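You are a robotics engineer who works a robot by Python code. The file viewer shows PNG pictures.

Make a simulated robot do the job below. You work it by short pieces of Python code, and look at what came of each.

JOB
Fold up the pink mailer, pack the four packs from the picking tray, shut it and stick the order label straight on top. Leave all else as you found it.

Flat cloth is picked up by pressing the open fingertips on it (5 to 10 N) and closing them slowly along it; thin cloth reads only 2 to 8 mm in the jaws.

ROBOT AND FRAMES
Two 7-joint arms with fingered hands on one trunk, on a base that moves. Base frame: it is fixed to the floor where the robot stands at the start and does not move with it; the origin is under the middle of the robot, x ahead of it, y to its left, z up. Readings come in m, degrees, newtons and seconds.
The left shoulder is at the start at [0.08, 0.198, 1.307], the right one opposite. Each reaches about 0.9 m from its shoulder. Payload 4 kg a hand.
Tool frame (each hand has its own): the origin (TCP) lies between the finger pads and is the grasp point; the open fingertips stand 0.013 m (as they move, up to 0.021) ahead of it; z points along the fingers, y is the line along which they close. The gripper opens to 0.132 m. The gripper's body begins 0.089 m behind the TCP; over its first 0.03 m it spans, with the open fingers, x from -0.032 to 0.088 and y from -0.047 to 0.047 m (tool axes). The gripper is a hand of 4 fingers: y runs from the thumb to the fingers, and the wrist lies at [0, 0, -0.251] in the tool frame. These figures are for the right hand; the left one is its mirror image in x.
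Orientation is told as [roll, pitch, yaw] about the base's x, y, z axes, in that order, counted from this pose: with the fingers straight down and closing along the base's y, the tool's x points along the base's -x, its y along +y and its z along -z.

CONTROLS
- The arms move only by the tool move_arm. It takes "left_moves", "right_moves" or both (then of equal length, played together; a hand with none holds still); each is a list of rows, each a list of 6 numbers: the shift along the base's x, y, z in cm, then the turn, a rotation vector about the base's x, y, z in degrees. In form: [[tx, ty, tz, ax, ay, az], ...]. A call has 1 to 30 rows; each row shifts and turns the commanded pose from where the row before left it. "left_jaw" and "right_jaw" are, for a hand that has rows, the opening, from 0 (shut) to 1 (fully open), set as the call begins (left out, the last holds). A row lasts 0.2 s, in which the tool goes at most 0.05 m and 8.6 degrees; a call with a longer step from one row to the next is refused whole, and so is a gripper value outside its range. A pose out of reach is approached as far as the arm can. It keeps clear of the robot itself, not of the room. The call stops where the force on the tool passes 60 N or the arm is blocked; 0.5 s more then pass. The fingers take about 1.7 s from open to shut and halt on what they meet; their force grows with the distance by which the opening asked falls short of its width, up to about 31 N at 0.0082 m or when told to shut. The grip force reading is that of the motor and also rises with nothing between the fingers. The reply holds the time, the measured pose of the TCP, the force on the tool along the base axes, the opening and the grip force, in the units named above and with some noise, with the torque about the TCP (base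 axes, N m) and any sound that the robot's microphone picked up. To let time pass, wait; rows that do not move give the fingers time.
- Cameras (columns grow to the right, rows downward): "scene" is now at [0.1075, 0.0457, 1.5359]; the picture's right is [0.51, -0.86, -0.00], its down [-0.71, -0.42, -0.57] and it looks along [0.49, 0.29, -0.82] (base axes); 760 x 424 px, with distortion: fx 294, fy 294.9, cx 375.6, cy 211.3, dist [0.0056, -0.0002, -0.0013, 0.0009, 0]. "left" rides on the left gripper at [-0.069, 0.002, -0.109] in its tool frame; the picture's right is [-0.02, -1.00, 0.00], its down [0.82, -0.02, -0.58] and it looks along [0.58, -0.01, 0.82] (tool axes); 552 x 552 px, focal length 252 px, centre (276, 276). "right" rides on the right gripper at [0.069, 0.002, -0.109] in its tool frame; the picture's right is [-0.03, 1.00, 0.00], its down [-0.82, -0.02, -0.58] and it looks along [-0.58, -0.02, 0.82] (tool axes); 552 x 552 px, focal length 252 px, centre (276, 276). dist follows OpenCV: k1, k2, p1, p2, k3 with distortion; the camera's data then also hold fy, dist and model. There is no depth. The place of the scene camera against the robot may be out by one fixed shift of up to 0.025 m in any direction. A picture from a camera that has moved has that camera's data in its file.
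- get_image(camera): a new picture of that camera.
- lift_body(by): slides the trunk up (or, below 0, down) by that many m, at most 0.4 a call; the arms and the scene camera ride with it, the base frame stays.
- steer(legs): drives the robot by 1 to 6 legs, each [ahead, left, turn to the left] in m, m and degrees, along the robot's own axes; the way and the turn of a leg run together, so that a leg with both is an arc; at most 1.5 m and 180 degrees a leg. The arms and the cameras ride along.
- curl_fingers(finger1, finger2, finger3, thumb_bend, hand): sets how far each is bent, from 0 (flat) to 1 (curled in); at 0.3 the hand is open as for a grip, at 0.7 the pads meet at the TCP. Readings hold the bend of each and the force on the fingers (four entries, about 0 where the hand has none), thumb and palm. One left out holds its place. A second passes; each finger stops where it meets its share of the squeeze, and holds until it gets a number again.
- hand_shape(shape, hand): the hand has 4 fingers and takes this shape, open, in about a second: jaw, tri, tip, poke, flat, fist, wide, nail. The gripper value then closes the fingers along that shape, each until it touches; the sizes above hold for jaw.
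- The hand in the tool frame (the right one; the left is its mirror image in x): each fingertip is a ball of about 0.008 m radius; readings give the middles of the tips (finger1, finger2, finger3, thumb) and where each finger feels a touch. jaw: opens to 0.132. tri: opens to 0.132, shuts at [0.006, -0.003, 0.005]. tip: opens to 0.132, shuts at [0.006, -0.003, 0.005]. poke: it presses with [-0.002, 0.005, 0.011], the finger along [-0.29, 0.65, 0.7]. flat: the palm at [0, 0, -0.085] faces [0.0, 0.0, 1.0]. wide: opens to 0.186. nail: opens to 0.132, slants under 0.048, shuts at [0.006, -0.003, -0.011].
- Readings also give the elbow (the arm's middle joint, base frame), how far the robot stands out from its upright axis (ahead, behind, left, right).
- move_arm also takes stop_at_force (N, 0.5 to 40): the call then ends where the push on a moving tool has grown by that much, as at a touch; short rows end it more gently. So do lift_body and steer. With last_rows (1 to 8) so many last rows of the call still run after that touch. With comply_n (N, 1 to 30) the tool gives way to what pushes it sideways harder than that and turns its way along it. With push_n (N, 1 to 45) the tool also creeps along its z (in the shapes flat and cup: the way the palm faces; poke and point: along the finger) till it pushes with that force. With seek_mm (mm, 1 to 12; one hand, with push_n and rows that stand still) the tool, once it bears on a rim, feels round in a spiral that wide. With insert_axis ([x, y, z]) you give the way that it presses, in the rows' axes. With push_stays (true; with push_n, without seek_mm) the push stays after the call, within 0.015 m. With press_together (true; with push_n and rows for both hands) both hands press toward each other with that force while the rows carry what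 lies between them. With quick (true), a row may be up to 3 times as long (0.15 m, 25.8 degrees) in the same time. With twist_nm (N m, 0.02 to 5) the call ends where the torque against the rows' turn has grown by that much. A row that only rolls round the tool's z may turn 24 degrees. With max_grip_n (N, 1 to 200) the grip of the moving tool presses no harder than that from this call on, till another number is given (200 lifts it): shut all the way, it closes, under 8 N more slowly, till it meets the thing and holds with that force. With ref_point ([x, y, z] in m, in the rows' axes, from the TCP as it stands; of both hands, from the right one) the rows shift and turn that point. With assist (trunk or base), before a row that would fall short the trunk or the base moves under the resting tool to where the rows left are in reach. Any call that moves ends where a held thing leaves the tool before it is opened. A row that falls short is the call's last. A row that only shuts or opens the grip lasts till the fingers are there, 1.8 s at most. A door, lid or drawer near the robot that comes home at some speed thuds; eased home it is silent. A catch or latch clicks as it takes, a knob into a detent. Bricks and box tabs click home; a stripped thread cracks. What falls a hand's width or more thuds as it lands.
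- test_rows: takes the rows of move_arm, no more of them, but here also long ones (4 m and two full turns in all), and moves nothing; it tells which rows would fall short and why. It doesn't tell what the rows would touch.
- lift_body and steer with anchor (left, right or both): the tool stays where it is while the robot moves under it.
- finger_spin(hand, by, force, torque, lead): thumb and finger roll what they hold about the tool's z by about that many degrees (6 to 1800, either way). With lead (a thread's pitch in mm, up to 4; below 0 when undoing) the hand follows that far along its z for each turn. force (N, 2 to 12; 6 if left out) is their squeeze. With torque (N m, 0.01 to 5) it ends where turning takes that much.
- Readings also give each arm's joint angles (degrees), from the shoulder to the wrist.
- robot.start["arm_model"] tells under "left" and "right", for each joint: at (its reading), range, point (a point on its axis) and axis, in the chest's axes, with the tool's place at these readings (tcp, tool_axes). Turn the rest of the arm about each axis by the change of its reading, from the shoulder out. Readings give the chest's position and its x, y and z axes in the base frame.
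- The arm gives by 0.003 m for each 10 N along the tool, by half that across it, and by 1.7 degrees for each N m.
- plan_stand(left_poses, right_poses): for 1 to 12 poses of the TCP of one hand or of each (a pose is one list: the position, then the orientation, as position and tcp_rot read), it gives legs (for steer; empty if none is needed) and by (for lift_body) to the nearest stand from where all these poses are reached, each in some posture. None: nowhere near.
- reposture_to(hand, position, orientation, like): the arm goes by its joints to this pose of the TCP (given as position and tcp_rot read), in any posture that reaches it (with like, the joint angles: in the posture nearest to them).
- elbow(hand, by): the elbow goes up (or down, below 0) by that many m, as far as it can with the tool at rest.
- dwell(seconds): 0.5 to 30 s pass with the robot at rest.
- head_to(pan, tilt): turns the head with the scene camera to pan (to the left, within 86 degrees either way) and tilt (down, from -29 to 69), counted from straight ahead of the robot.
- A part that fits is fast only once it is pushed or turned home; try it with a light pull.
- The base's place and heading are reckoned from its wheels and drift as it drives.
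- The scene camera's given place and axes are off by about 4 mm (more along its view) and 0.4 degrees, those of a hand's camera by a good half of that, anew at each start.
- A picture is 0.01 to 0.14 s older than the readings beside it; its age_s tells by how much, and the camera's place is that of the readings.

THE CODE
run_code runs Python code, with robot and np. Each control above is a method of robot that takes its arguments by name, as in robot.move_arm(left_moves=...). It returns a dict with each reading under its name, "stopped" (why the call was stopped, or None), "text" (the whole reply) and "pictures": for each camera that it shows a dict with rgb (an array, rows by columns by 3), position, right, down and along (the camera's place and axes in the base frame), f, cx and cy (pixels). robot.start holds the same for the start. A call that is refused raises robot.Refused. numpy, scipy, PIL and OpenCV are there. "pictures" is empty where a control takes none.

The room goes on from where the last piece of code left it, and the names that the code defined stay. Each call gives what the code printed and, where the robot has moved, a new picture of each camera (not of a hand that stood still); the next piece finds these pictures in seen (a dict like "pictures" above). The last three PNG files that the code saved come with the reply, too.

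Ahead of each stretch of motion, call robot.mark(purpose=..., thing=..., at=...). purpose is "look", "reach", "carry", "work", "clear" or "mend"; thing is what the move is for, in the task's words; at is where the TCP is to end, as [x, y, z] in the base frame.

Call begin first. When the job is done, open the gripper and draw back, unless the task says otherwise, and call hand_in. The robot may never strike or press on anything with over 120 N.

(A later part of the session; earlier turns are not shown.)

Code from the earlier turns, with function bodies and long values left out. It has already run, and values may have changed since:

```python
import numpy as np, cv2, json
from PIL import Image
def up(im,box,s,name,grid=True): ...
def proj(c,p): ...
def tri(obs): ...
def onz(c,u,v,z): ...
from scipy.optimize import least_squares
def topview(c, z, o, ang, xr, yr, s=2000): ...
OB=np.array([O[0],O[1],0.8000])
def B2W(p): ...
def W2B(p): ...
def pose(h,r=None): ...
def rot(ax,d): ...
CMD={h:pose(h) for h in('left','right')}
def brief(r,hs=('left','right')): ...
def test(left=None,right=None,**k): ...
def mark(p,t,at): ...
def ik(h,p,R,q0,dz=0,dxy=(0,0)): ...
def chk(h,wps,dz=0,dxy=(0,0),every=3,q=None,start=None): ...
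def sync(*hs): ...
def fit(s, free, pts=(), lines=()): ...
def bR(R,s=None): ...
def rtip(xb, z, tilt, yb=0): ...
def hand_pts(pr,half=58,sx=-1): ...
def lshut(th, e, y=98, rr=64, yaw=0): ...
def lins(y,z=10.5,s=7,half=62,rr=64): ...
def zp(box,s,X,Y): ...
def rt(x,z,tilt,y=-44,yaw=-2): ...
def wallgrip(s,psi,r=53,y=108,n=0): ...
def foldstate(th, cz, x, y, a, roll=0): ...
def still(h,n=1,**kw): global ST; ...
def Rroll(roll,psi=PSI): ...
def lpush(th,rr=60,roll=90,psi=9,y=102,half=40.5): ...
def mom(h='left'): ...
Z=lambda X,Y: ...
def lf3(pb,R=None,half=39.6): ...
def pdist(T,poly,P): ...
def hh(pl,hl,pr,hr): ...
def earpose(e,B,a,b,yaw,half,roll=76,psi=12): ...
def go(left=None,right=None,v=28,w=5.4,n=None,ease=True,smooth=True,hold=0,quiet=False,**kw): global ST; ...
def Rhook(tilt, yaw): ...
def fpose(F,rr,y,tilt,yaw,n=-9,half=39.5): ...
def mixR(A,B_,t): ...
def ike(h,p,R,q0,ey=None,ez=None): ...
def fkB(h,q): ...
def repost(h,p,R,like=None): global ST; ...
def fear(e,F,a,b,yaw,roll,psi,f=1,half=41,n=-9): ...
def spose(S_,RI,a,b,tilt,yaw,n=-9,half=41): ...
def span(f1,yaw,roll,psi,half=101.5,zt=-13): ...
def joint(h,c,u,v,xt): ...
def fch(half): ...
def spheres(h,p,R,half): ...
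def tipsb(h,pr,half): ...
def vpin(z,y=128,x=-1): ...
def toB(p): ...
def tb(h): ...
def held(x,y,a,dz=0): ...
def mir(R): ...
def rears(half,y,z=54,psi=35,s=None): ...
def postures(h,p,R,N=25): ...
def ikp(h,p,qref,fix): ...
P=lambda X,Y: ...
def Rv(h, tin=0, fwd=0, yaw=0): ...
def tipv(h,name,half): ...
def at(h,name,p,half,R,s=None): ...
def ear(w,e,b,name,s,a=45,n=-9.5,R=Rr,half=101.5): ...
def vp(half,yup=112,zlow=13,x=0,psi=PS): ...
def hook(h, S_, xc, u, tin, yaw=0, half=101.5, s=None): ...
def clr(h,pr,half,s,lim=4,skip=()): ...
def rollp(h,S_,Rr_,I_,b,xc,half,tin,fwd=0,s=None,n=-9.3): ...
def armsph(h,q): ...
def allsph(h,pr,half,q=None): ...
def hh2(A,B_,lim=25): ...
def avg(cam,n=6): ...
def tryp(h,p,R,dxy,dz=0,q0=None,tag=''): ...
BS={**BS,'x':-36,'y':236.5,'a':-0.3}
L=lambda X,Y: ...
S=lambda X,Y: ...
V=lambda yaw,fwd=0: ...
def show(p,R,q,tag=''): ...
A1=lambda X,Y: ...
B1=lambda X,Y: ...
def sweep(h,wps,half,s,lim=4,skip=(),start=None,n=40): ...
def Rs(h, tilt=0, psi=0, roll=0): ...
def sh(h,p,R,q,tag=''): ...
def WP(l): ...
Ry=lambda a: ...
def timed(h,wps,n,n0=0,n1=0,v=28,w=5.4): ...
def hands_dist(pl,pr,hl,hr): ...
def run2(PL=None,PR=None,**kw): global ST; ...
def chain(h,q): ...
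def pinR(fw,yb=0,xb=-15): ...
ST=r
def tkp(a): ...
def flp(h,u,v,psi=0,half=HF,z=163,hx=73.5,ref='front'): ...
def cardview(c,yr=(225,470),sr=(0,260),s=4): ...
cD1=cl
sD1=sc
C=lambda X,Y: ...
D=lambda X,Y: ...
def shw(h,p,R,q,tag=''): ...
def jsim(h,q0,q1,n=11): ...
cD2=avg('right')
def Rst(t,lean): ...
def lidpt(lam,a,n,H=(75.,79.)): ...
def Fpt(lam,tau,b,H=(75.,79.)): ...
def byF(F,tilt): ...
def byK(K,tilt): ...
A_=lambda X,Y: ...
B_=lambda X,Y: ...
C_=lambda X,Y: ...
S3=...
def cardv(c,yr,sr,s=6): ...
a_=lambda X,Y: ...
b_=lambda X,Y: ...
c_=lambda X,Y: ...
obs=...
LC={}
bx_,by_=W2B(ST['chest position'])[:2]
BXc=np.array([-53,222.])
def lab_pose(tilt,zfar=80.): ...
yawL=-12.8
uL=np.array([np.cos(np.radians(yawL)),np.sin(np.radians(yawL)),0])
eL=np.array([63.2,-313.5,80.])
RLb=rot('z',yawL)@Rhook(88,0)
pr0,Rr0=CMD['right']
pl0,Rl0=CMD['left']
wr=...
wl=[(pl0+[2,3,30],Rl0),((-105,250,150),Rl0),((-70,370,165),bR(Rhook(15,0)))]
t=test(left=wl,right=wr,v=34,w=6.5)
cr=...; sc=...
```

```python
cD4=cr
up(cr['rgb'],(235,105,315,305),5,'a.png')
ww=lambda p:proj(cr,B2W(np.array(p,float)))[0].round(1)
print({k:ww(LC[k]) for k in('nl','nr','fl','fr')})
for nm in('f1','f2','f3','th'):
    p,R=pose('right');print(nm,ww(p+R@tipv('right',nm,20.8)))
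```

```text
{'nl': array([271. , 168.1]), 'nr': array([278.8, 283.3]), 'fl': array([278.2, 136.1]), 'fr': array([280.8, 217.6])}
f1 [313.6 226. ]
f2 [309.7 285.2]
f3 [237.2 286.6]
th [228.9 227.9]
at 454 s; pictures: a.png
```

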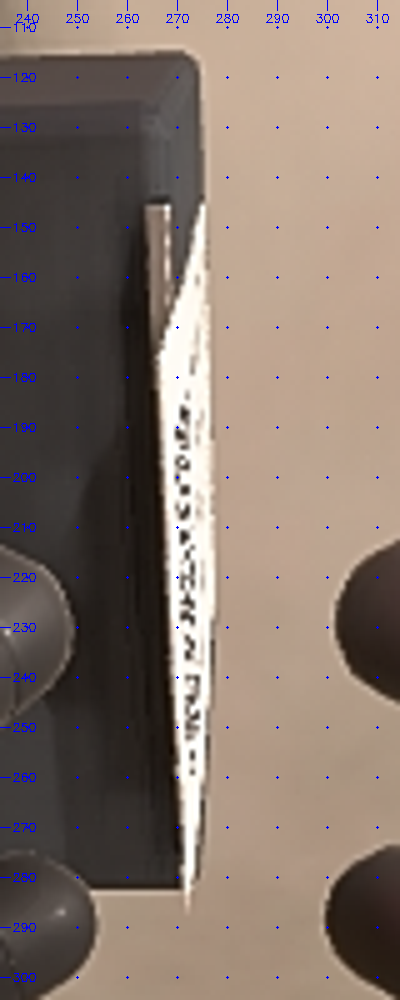

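```python
off=np.array([3.3,2.2])
O=[(cD4,'nl',np.array([266,175.])-off,1),(cD4,'nr',np.array([272.3,286.5])-off,1),(cD4,'fl',np.array([275,145.])-off*0.6,.6),(cD4,'fr',np.array([277.5,222.])-off*0.6,.3),
(cD2,'nl',np.array(b_(661,349))-off*.5,.7),(cD2,'nr',np.array(b_(122,286))-off*.5,.7)]+[(sD1,k,np.array(u),0.0) for k,u in(('nl',a_(441,632)),)]
scS=sc
def cor(x):
    u=np.array([np.cos(np.radians(x[3])),np.sin(np.radians(x[3])),0]);v=np.array([-u[1],u[0],0]);e=np.array(x[:3])
    return {'nl':e+v*x[4]/2,'nr':e-v*x[4]/2,'fl':e+v*x[4]/2+u*x[5],'fr':e-v*x[4]/2+u*x[5]}
def f(x):
    c=cor(x);e=[]
    for cam,k,uv,w in O: e+=list((proj(cam,B2W(c[k]))[0]-uv)*w)
    e+=list((proj(cD2,B2W(c['nr']+(c['fr']-c['nr'])*x[6]))[0]-(np.array(b_(330,632))-off*.5))*.7)
    for k,u in(('nl',a_(441,632)),('nr',a_(848,696)),('fl',a_(368,226)),('fr',a_(750,281))): e+=list(proj(obs['nl'][0][0],B2W(c[k]))[0]-u-x[7:9])
    return np.r_[e,x[7:9]*0.5]
s=least_squares(f,[63,-313,78,-12.8,76,116,.8,0,0]);print(s.x.round(1),s.fun.round(1));xl=s.x
for nm,uv in(('bar l',(266,145.5)),('face top l',(263,127)),('face top r',(270,282))): 
    pass
print(toB(pose('right')[0]),pose('right')[0],CMD['right'][0])
```

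```text
[  68.8 -319.6   73.4  -13.3   77.3  117.9    0.9    0.7   -0.7] [ 0.1  0.2  0.1  0.3 -0.5 -0.3 -0.2  0.1  0.1  0.3  0.4  0.   0.  -0.   0.2 -0.1 -0.2 -0.2 -0.   0.1  0.3 -0.2  0.1  0.1  0.4 -0.4]
[  92.8061 -529.16     78.9   ] [  33.4952 -308.8581   78.9   ] [  31.9952 -306.4104   80.    ]
at 454 s; pictures: none, as the robot has not moved
```

```python
yawL=xl[3];uL=np.array([np.cos(np.radians(yawL)),np.sin(np.radians(yawL)),0]);eL=xl[:3].copy()
for nm,uv,z in(('bot nl',b_(857,186),0),('bot nr',b_(200,98),0),('bar r front',b_(112,372),72)): print(nm,((W2B(onz(cD2,*uv,0.8+z/1000))-eL)@uL).round(1))
sync('right');RLb=rot('z',yawL)@Rhook(88.5,0)
pg=eL+uL*6.5+[0,0,0.6]
mark('reach','order label',pg)
r=go(right=[(eL-uL*16+[0,0,1.2],RLb),(pg,RLb)],v=9,stop_at_force=3)
print((pose('right')[0]-pg).round(1))
cr=avg('right');up(cr['rgb'],(170,100,390,340),4,'a.png')
```

```text
bot nl 35.0
bot nr 36.4
bar r front 25.9
t 457.3 stopped: None
  right p [  73.6 -319.6   75.1] z [ 0.97 -0.23 -0.03] y [ 0.03 -0.01  1.  ] F [1.1 0.1 0.8] M [-0.   -0.03 -0.06] gap 0.0255 ff [0.0, 0.0, 0.0, 0.0, 0.0, 0.1] q [46.4, 25.9, -7.4, 64.8, 107.1, -38.6, -89.8]
  > right joints allow a turn about the tool's z of: [260.0, -80.0]
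  > stops so far: 2
[-1.5  1.5  1.1]
at 457 s; pictures: scene, right, a.png
```

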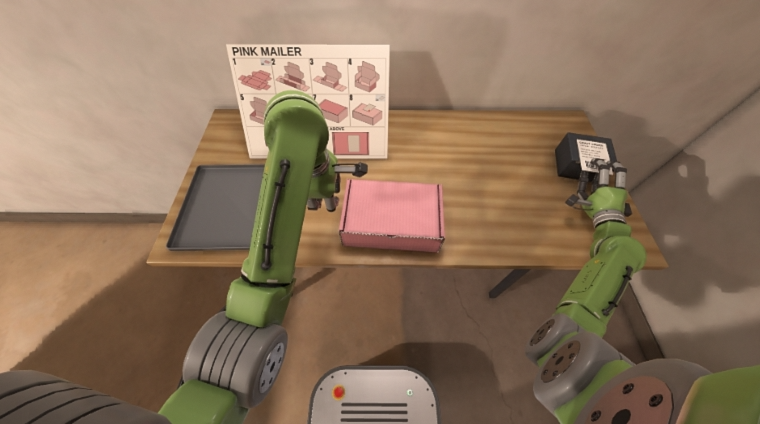

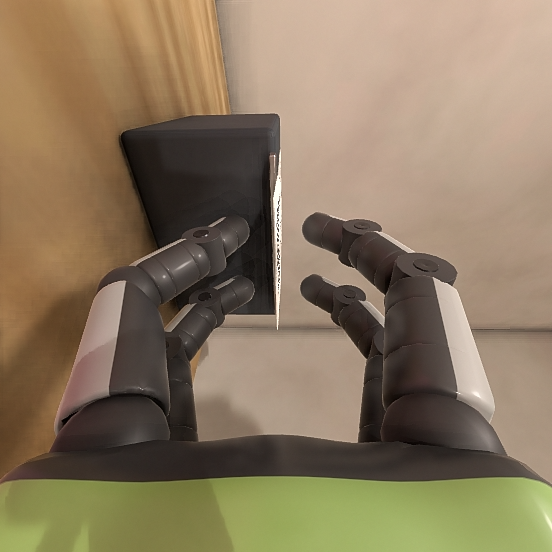

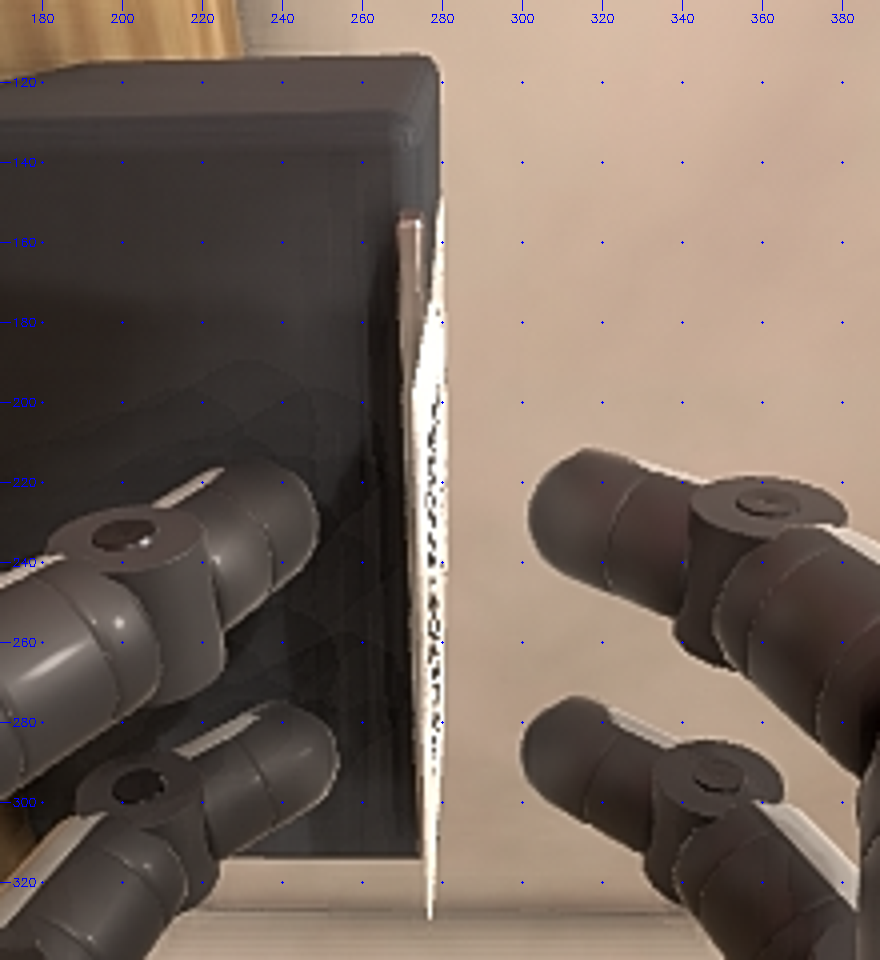

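```python
r=go(right=[(pg+uL*2+[0,0,-0.3],RLb)],n=1,hold=4,right_jaw=0,max_grip_n=12)
pp_=CMD['right'][0]
if min(r['right_finger forces'][i] for i in(0,1,2,4))>2:
    mark('carry','order label',pp_-uL*25+[0,0,14])
    r=go(right=[(pp_-uL*25+[0,0,14],RLb)],v=4,stop_at_force=7)
cr=avg('right');sc=avg('scene');up(cr['rgb'],(170,100,390,340),4,'a.png');up(sc['rgb'],(540,120,650,230),8,'b.png')
```

```text
t 458.7 stopped: None
  right p [  75.2 -318.7   75.4] z [ 0.97 -0.23 -0.03] y [ 0.03 -0.    1.  ] F [ 1.3  0.1 -0.8] M [-0.03  0.02  0.03] gap 0.0 ff [2.9, 2.1, 1.2, 0.1, 0.8, 0.0] q [46.2, 26.2, -7.4, 64.5, 107.2, -38.5, -90.1]
  > left_mean force: [-0.19, 0.06, -0.05]
  > right_mean force: [-0.23, -0.11, 0.13]
  > right_touch: [[0.0191, 0.0021, 0.0058], [-0.0181, 0.0003, 0.0046], [-0.0188, 0.0002, 0.0054], [0.0185, 0.0009, 0.0059]]
  > right joints allow a turn about the tool's z of: [260.0, -80.0]
  > stops so far: 2
at 459 s; pictures: scene, right, a.png, b.png
```

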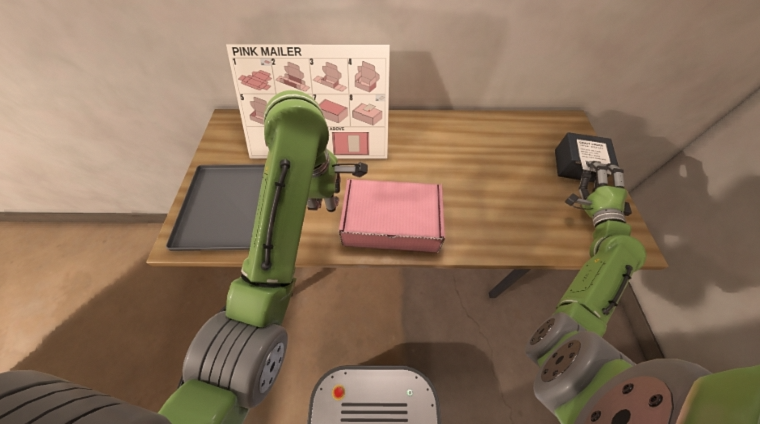

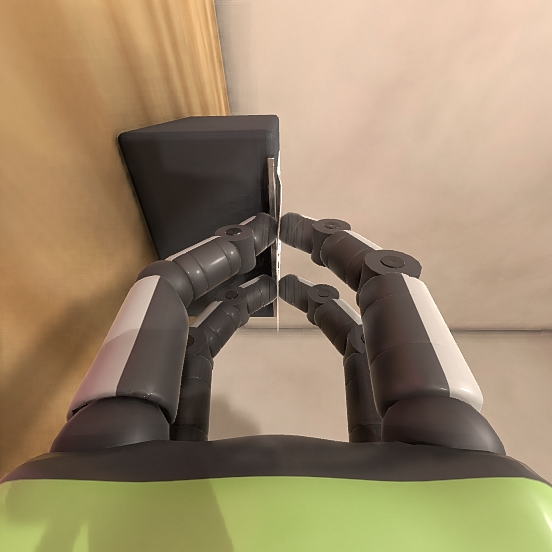

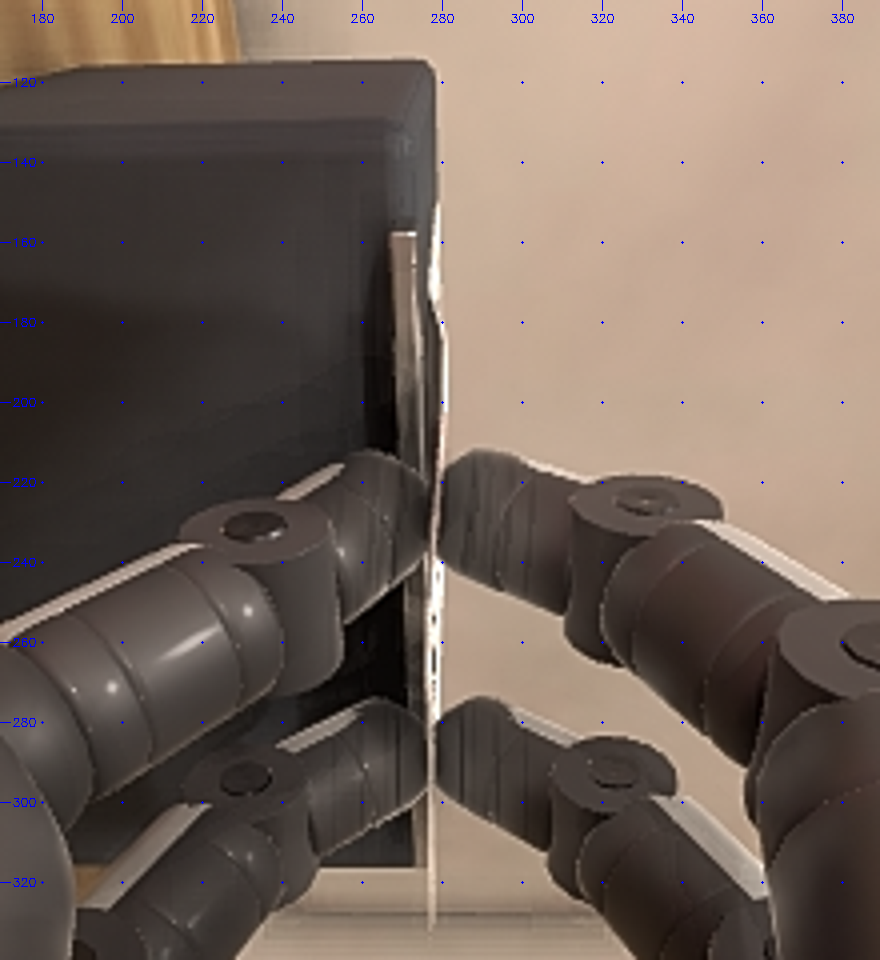

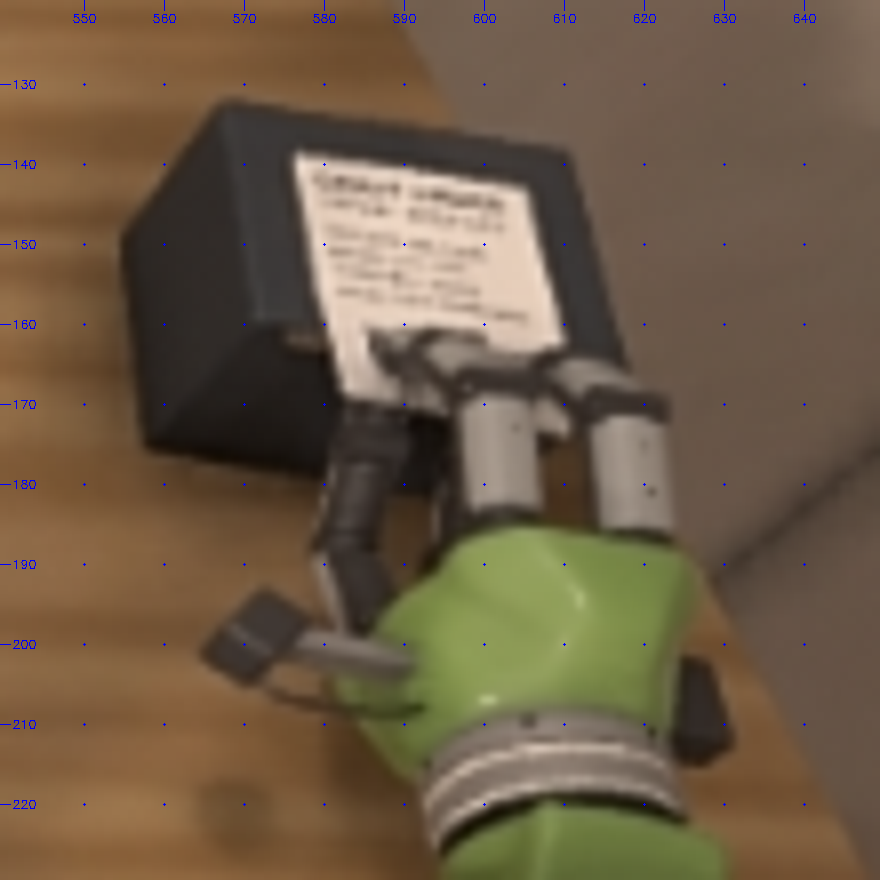

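```python
mark('carry','order label',pp_-uL*25+[0,0,16])
r=go(right=[(pp_-uL*25+[0,0,16],RLb)],v=4,stop_at_force=7)
cr=avg('right');sc=avg('scene');up(cr['rgb'],(170,100,390,340),4,'a.png');up(sc['rgb'],(540,120,650,230),8,'b.png')
```

```text
t 461.2 stopped: None
  right p [  52.  -314.    90.7] z [ 0.97 -0.23 -0.03] y [ 0.03 -0.    1.  ] F [-1.1  0.1 -0.4] M [ 0.03 -0.02 -0.02] gap 0.0 ff [11.1, 9.1, 8.8, 0.0, 10.3, 0.0] q [48.0, 20.0, -4.4, 72.9, 99.6, -40.1, -80.1]
  > right_touch: [[0.0189, 0.0018, 0.0049], [-0.0187, 0.0003, 0.0039], [-0.0181, -0.0004, 0.0043], [0.0186, 0.0011, 0.0055]]
  > right joints allow a turn about the tool's z of: [280.0, -90.0]
  > stops so far: 2
at 461 s; pictures: scene, right, a.png, b.png
```

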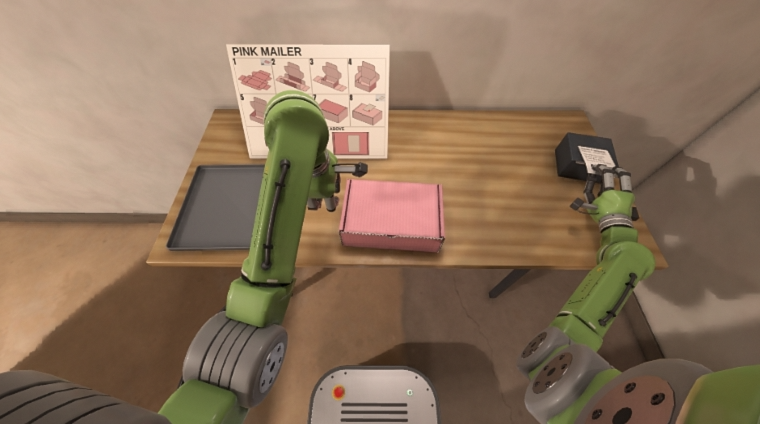

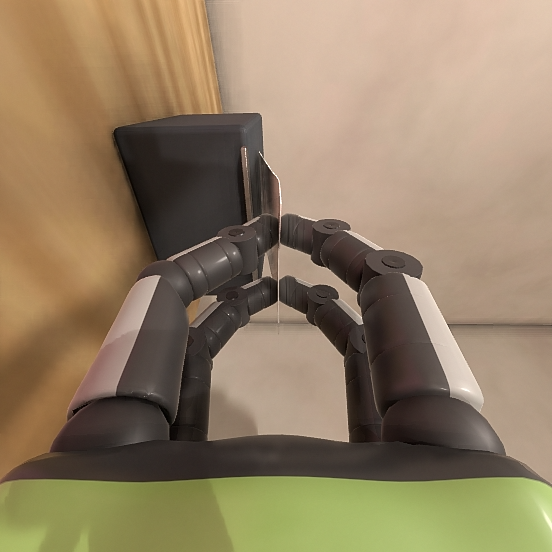

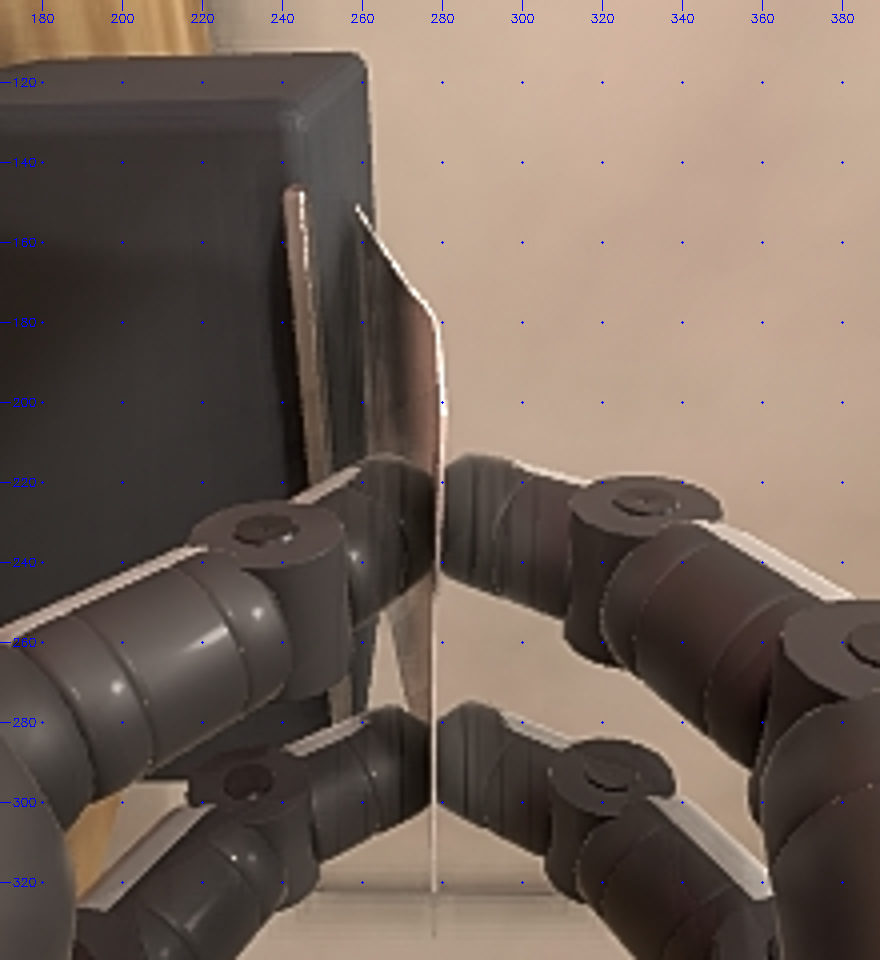

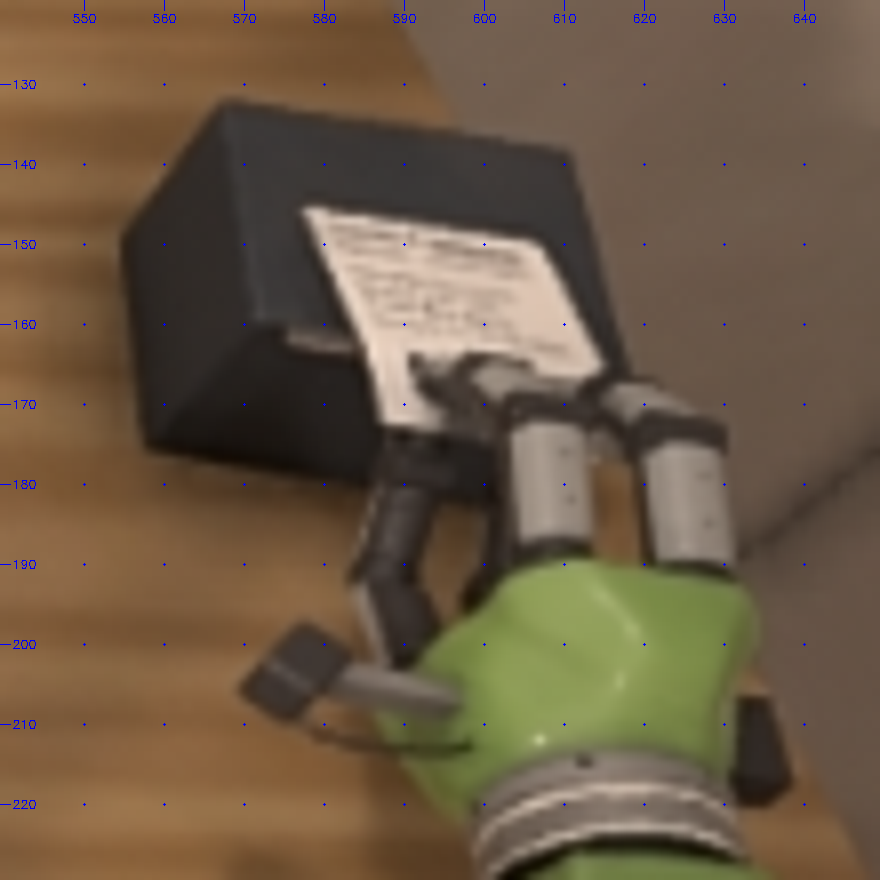

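```python
p0,R_=CMD['right']
wr=[(p0-uL*14+[0,0,45],RLb),(p0-uL*45+[0,25,105],rot('z',-10)@Rhook(88,0)),((-20,-130,215),rot('z',-3.5)@Rhook(86,0))]
q=chk('right',wr,every=3)
t=test(right=wr,v=26)
if 'every row' in t['text']:
    mark('carry','order label',wr[-1][0])
    r=go(right=wr,v=26)
    cr=avg('right');sc=avg('scene');up(cr['rgb'],(110,100,390,360),3.5,'a.png');up(sc['rgb'],(500,100,660,240),6,'b.png')
```

```text
0 [  47. -315.  112.] [ 48.  18.  -2.  77.  94. -41. -73.]  elb [-402.  -28.  140.] wr [-198. -257.  119.]
3 [  20. -297.  177.] [ 50.  10.   6.  90.  82. -50. -50.]  elb [-420.  -14.  135.] wr [-226. -248.  185.]
6 [  -1. -254.  203.] [ 50.   3.  10. 100.  78. -56. -41.]  elb [-439.    9.  128.] wr [-250. -217.  214.]
9 [ -15. -187.  213.] [ 46.  -6.  13. 110.  74. -58. -34.]  elb [-465.   45.  122.] wr [-265. -163.  228.]
11 [ -20. -130.  215.] [ 40. -13.  14. 117.  68. -56. -31.]  elb [-489.   70.  121.] wr [-270. -115.  232.]
13 rows: every row is in reach
right fingertips at the last pose, as now bent (base frame): [[0.489, 0.276, 1.023], [0.498, 0.241, 1.022], [0.497, 0.241, 1.011], [0.488, 0.276, 1.012]]
t 464.3 stopped: None
  right p [ -21.7 -127.1  217.9] z [ 1.   -0.06 -0.07] y [ 0.07 -0.    1.  ] F [-0.6  0.7 -0.5] M [-0.02  0.01  0.01] gap 0.0 ff [10.9, 8.7, 8.5, 0.0, 10.2, 0.0] q [40.4, -14.2, 15.2, 117.0, 68.6, -55.5, -31.0]
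  > right_touch: [[0.0192, 0.002, 0.0044], [-0.0182, 0.0012, 0.0038], [-0.018, 0.0004, 0.0038], [0.0182, 0.0012, 0.0043]]
  > right joints allow a turn about the tool's z of: [210.0, -140.0]
  > stops so far: 2
at 464 s; pictures: scene, right, a.png, b.png
```

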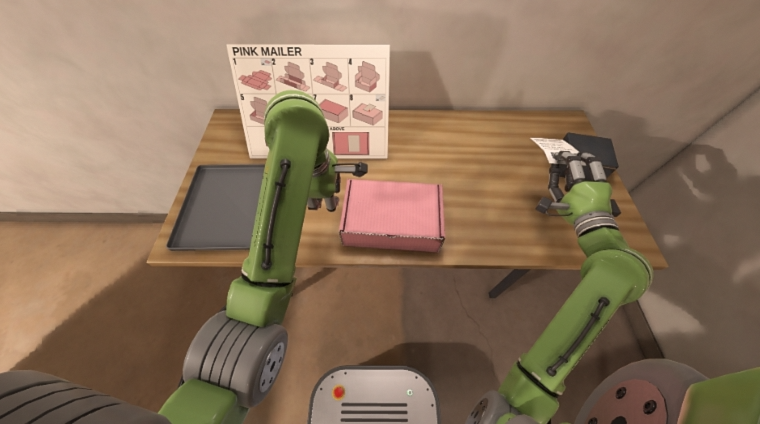

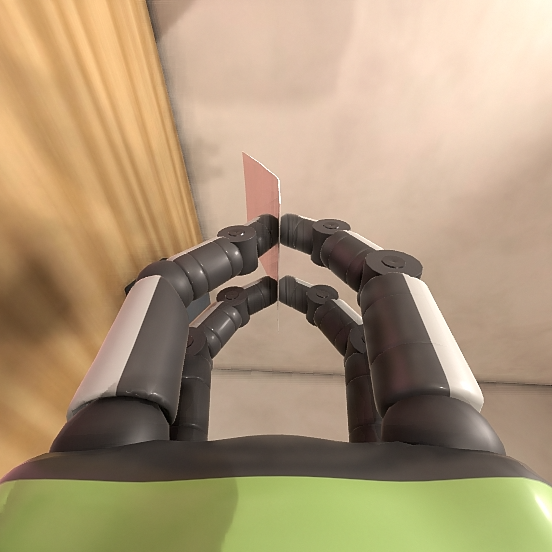

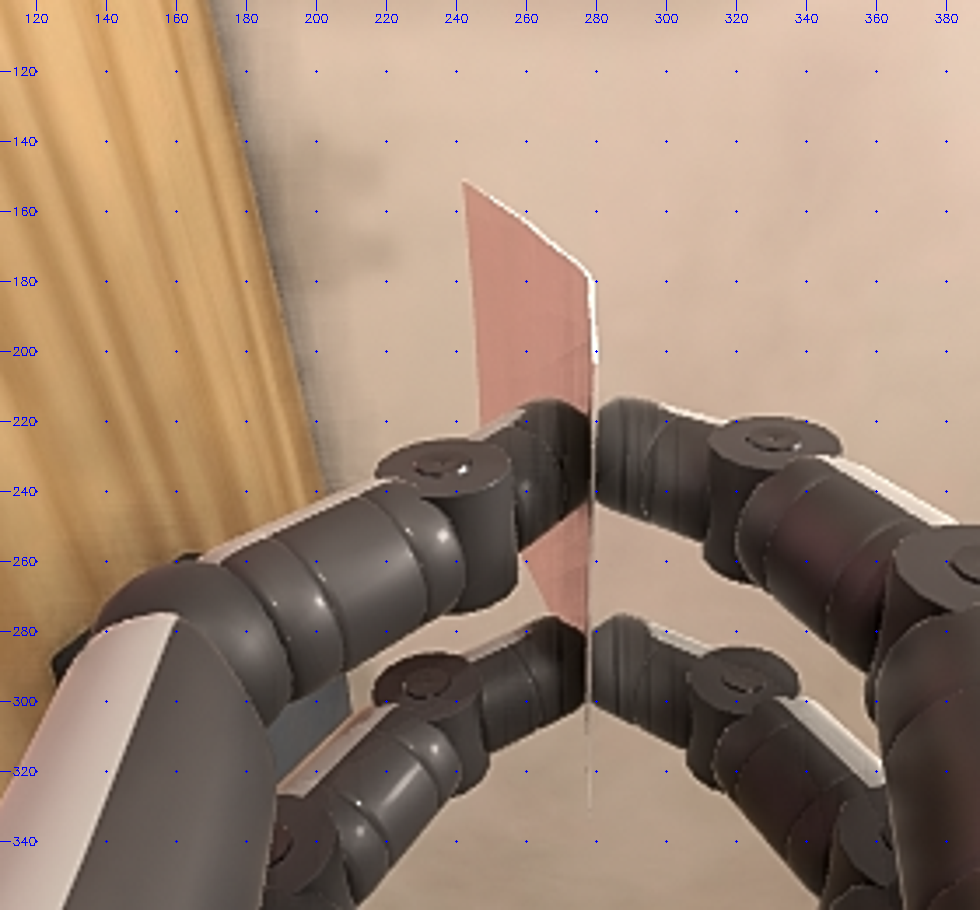

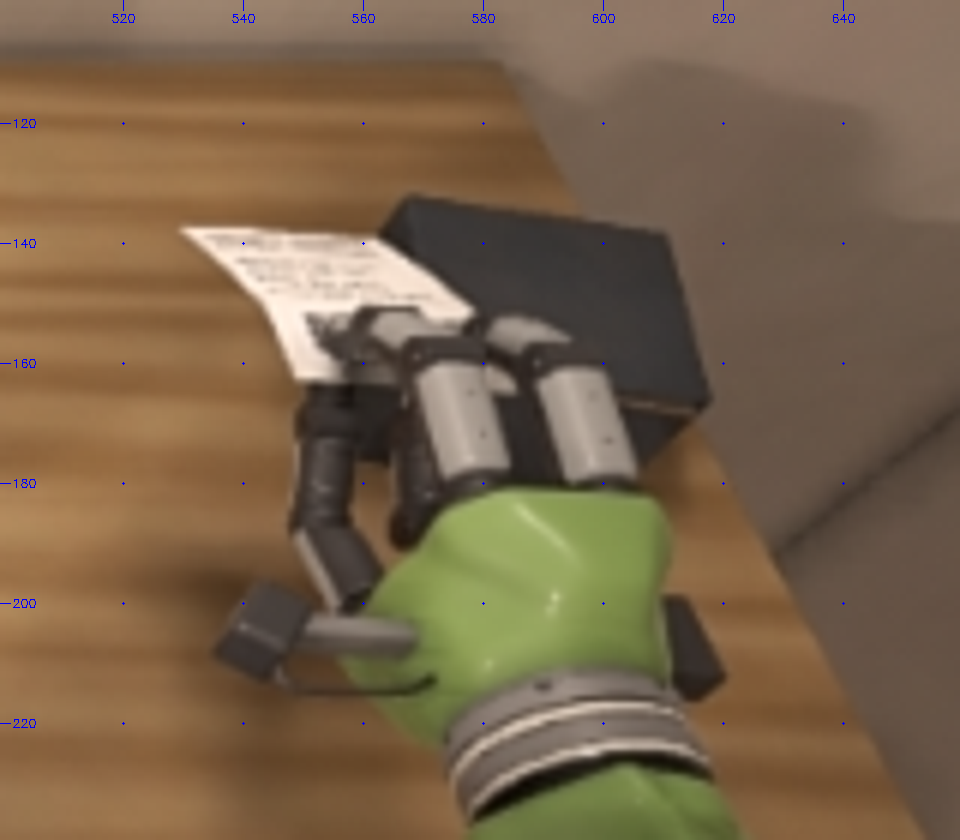

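```python
p,R=pose('right');e_=lambda X,Y:(500+X/6-.5,100+Y/6-.5)
def lshape(x):
    # x: x0 (centre), z0 (near edge), yaw, L1, ang, W ; returns corners in the tool frame
    x0,z0,yw,L1,an=x;Ry_=rot('y',yw);a=np.radians(an);o={}
    for s_,n in((1,'l'),(-1,'r')):
        o['n'+n]=np.array([x0,0,z0])+Ry_@[s_*38.6,0,0];o['k'+n]=o['n'+n]+Ry_@[0,0,L1];o['f'+n]=o['k'+n]+Ry_@np.array([0,-np.sin(a),np.cos(a)])*(118-L1)
    return o
def f(x):
    o=lshape(x[:5]);e=[]
    for k,uv in(('nl',(280,203.5)),('kl',(278,178)),('fl',(242,151)),('nr',(278,333))): e+=list(proj(cr,B2W(p+R@o[k]))[0]-(np.array(uv)-off))
    for k,uv in(('nl',e_(297,382)),('kl',e_(264,302)),('fl',e_(177,228)),('fr',e_(377,235)),('nr',e_(517,392))): e+=list(proj(sc,B2W(p+R@o[k]))[0]-uv-x[5:7])
    return np.r_[e,x[5:7]*.3]
s=least_squares(f,[0,-7,0,30,20,0,0]);print(s.x.round(1),s.fun.round(1));LS=s.x[:5];print({k:v.round(1).tolist() for k,v in lshape(LS).items()})
mark('carry','order label',pose('right')[0])
r=robot.steer(legs=[[-0.115,-0.05,0]],anchor='both');ST=r;brief(r);sync('left','right');print(W2B(r['chest position']).round(0))
sc=avg('scene');cl=avg('left');up(sc['rgb'],(300,120,460,240),7,'a.png');up(cl['rgb'],(120,0,460,220),3,'b.png')
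```

```text
[-4.9 -7.5  1.2 37.9 20.2  1.6 -0.6] [-2.2  0.   0.  -0.4  0.   0.5  3.5 -0.1 -0.3  0.1 -0.2  0.7 -0.5 -0.1 -0.4 -0.3  1.5 -0.4  0.5 -0.2]
{'nl': [33.7, 0.0, -8.3], 'kl': [34.5, 0.0, 29.6], 'fl': [36.0, -27.7, 104.8], 'nr': [-43.5, 0.0, -6.7], 'kr': [-42.7, 0.0, 31.2], 'fr': [-41.2, -27.7, 106.4]}
t 467.5 stopped: None
  left p [-67.2 369.2 164.2] z [ 0.26 -0.01 -0.97] y [ 0.97 -0.04  0.26] F [-0.   0.2 -0.4] M [-0.01  0.   -0.05] gap 0.0082 ff [0.0, 0.1, 0.1, 0.0, 0.0, 0.1] q [-5.5, 6.8, 69.4, 44.9, 49.2, -134.6, 52.8]
  right p [ -21.  -130.4  215. ] z [ 1.   -0.06 -0.07] y [ 0.07 -0.    1.  ] F [ 0.5  0.3 -0.5] M [-0.02  0.01  0.01] gap 0.0 ff [11.4, 8.5, 8.4, 0.1, 10.7, 0.0] q [22.1, -2.5, 16.4, 102.5, 43.9, -40.8, -19.2]
  > right_touch: [[0.019, 0.0022, 0.004], [-0.0182, -0.0002, 0.0041], [-0.0183, -0.0004, 0.0043], [0.0179, 0.0011, 0.005]]
  > stops so far: 2
[-681.  219.  454.]
at 468 s; pictures: scene, a.png, b.png
```

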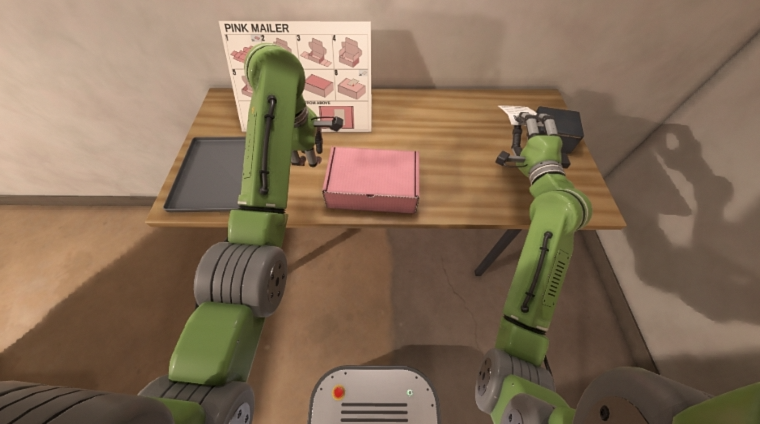

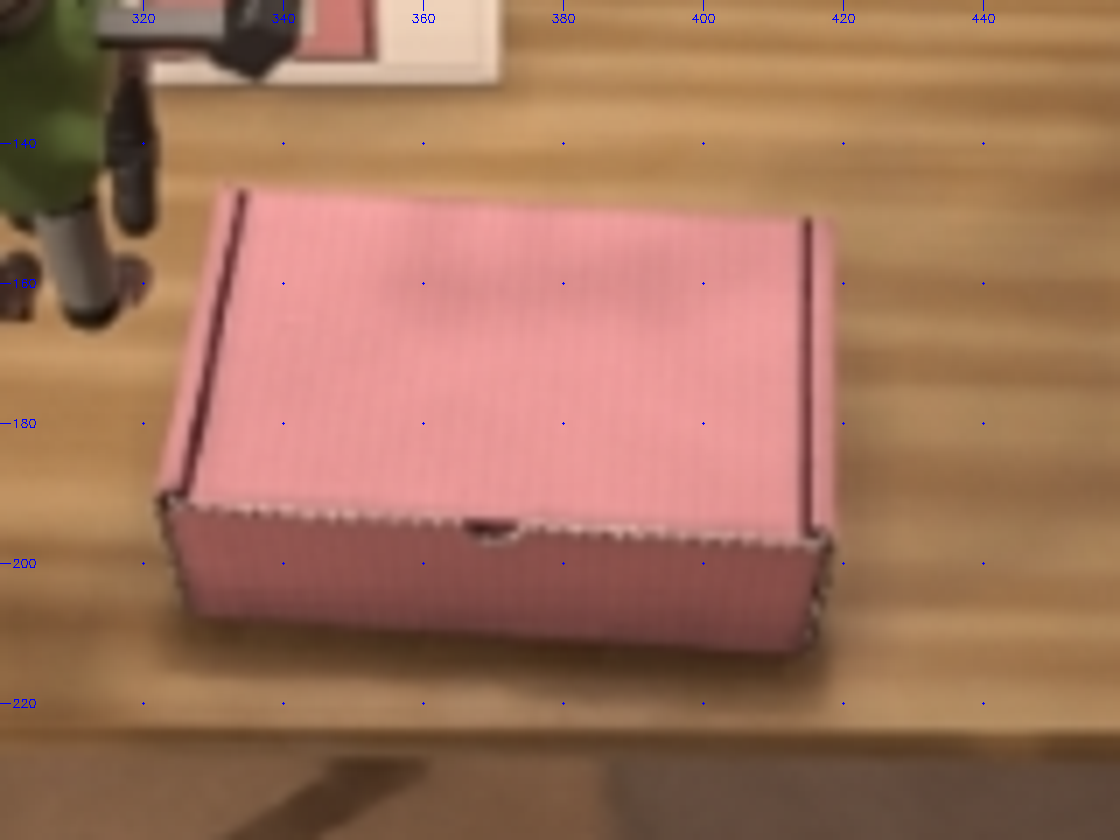

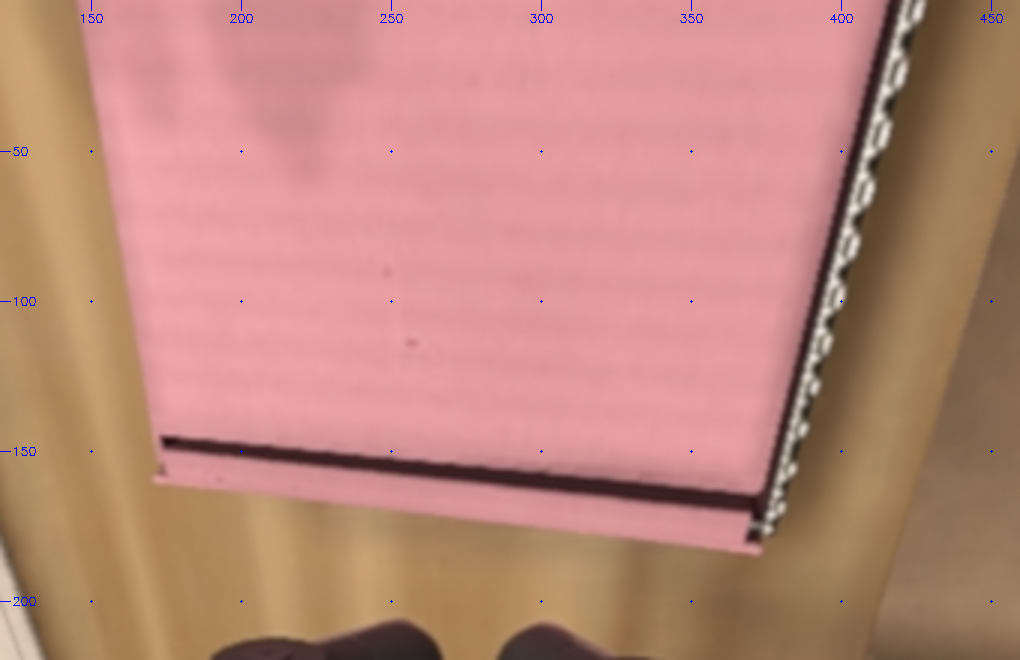

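```python
C=lambda X,Y:(300+X/7-.5,120+Y/7-.5);D=lambda X,Y:(120+X/3-.5,0+Y/3-.5)
base_={**S3,'x':-50,'B':90,'Lid':90,'Tk':90,'F':89}
ptsS=[(sc,C(218,185),'SL',(78.5,78.5,-1)),(sc,C(835,219),'SR',(78.5,-78.5,-1)),(sc,C(156,496),'SL',(-78.5,78.5,-1)),(sc,C(836,535),'SR',(-78.5,-78.5,-1)),(sc,C(190,617),'bottom',(-78.5,120.5)),(sc,C(812,656),'bottom',(-78.5,-120.5))]
ptsL=[(cl,D(151,482),'SL',(78.5,78.5,-1)),(cl,D(762,555),'SL',(-78.5,78.5,-1)),(cl,D(770,535),'F',(-77,117.5))]
linL=[(cl,D(80,20),'Lid',(-1,-100,-1),(-1,100,-1)),(cl,D(908,20),'F',(-77,-100),(-77,100))]
Sa=fit(base_,['x','y','a'],pts=ptsS);Sb=fit(base_,['x','y','a','F'],pts=ptsL,lines=linL);Sc=fit(base_,['x','y','a','F'],pts=ptsS+ptsL,lines=linL)
Image.fromarray(topview(sc,0.880,OB,19.1,(-0.16,0.06),(0.07,0.38),3200)).save('a.png')
Image.fromarray(topview(cl,0.880,OB,19.1,(-0.16,0.06),(0.2,0.38),4000)).save('b.png')
```

```text
{'x': -43.1, 'y': 222.6, 'a': -4.0, 'B': 90, 'F': 89, 'BL': 90, 'FL': 90, 'SL': 90, 'Lid': 90, 'Tk': 90, 'BR': 90, 'FR': 90, 'SR': 90, 'RR': 90, 'IR': 90, 'RL': 90, 'IL': 90, 'DL': 97, 'DR': 97} res [ 0.6 -0.7 -0.2 -1.1  0.1  0.7 -0.   0.7  0.1  0.2 -0.6 -0. ]
{'x': -44.4, 'y': 222.0, 'a': -4.1, 'B': 90, 'F': 88.7, 'BL': 90, 'FL': 90, 'SL': 90, 'Lid': 90, 'Tk': 90, 'BR': 90, 'FR': 90, 'SR': 90, 'RR': 90, 'IR': 90, 'RL': 90, 'IL': 90, 'DL': 97, 'DR': 97} res [ 0.8 -0.5  0.3  0.1 -0.4  0.2 -1.6  0.4]
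{'x': -44.1, 'y': 222.1, 'a': -4.0, 'B': 90, 'F': 88.5, 'BL': 90, 'FL': 90, 'SL': 90, 'Lid': 90, 'Tk': 90, 'BR': 90, 'FR': 90, 'SR': 90, 'RR': 90, 'IR': 90, 'RL': 90, 'IL': 90, 'DL': 97, 'DR': 97} res [ 0.7 -0.4 -0.  -0.8  0.3  1.   0.2  1.   0.2  0.6 -0.4  0.3  0.7 -0.2  0.2  0.1 -0.3  0.2 -1.8  0.3]
at 468 s; pictures: a.png, b.png
```

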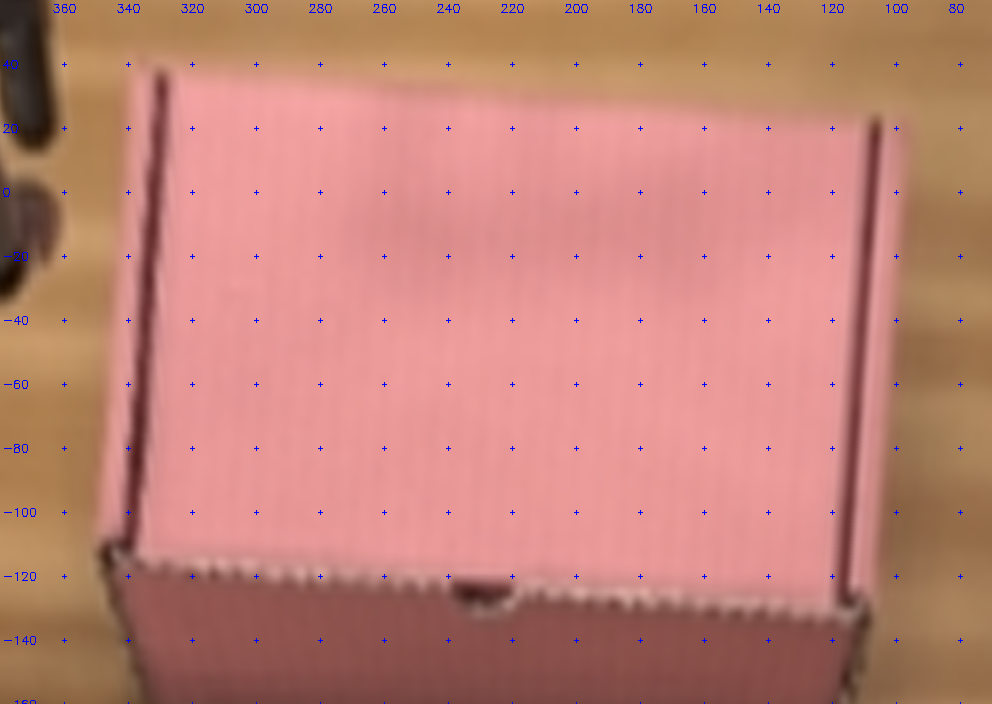

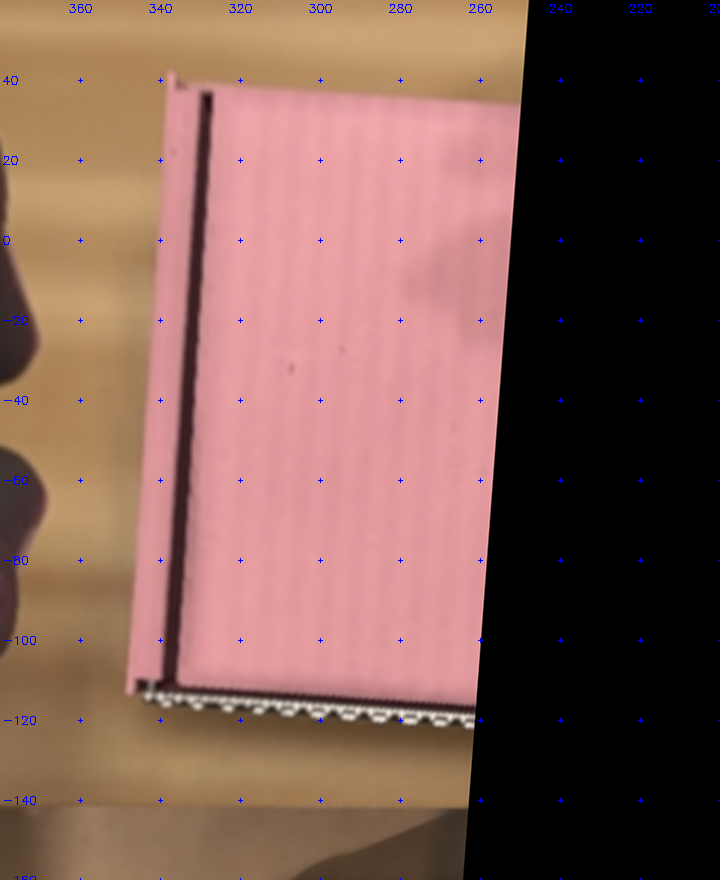

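```python
SS=Sc;BS.update(x=Sc['x'],y=Sc['y'],a=Sc['a'])
def armd(pl,pr):
    ql,e1,e2,A=ik('left',*pl,ST['left_joint angles']);qr,e3,e4,B=ik('right',*pr,ST['right_joint angles'])
    A=np.array(A[2:6]+[pl[0]-pl[1][:,2]*120]);B=np.array(B[2:6]+[pr[0]-pr[1][:,2]*120])
    dn=lambda X:np.concatenate([np.linspace(a,b,12) for a,b in zip(X[:-1],X[1:])])
    D=np.linalg.norm(dn(A)[:,None]-dn(B)[None],axis=2);i,j=np.unravel_index(D.argmin(),D.shape)
    return round(D.min()),dn(A)[i].round(0).tolist(),dn(B)[j].round(0).tolist(),ql.round(0).tolist(),qr.round(0).tolist(),round(e1+e3,1)
RLy=Rhook(76,0)
for zr in(145,122):
    pr=WP([((-41,-15,zr),RLy)])[0];print(clr('right',pr,9,SS,10))
    for lean in(0,15,25):
        pl=WP([((58,-19,100 if zr<130 else 135),rot('x',-lean)@Rhook(8,0))])[0];print(zr,lean,armd(pl,pr),hands_dist(pl,pr,10,8))
```

```text
{}
145 0 (171, [-214.0, 272.0, 346.0], [-260.0, 222.0, 188.0], [-20.0, 57.0, 22.0, 22.0, 35.0, -114.0, 53.0], [-37.0, -2.0, 8.0, 106.0, -35.0, -63.0, 66.0], np.float64(0.0)) (34, 'f3m', 'f1T')
145 15 (176, [-214.0, 316.0, 331.0], [-260.0, 222.0, 188.0], [-14.0, 49.0, 30.0, 24.0, 50.0, -112.0, 49.0], [-37.0, -2.0, 8.0, 106.0, -35.0, -63.0, 66.0], np.float64(0.0)) (31, 'f3m', 'f1T')
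145 25 (184, [-215.0, 344.0, 319.0], [-260.0, 222.0, 188.0], [-10.0, 46.0, 32.0, 24.0, 59.0, -110.0, 46.0], [-37.0, -2.0, 8.0, 106.0, -35.0, -63.0, 66.0], np.float64(0.0)) (31, 'f3m', 'f1T')
{'f3m|F-': 8, 'f3m|F+': 9, 'thm|F-': 10, 'f3m|Lid-': 8, 'thm|Lid-': 8, 'f3m|Tk-': 8, 'f3m|Tk+': 9, 'thm|Tk-': 8, 'thm|Tk+': 9}
122 0 (174, [-216.0, 273.0, 326.0], [-260.0, 222.0, 165.0], [-20.0, 56.0, 18.0, 22.0, 32.0, -108.0, 51.0], [-37.0, -2.0, 6.0, 104.0, -38.0, -61.0, 69.0], np.float64(0.0)) (30, 'f3m', 'f1T')
122 15 (178, [-217.0, 317.0, 310.0], [-260.0, 222.0, 165.0], [-14.0, 48.0, 26.0, 24.0, 47.0, -106.0, 46.0], [-37.0, -2.0, 6.0, 104.0, -38.0, -61.0, 69.0], np.float64(0.0)) (29, 'f3m', 'f1T')
122 25 (185, [-217.0, 344.0, 298.0], [-260.0, 222.0, 165.0], [-10.0, 45.0, 28.0, 25.0, 56.0, -104.0, 42.0], [-37.0, -2.0, 6.0, 104.0, -38.0, -61.0, 69.0], np.float64(0.0)) (30, 'f3m', 'f1T')
at 468 s; pictures: none, as the robot has not moved
```

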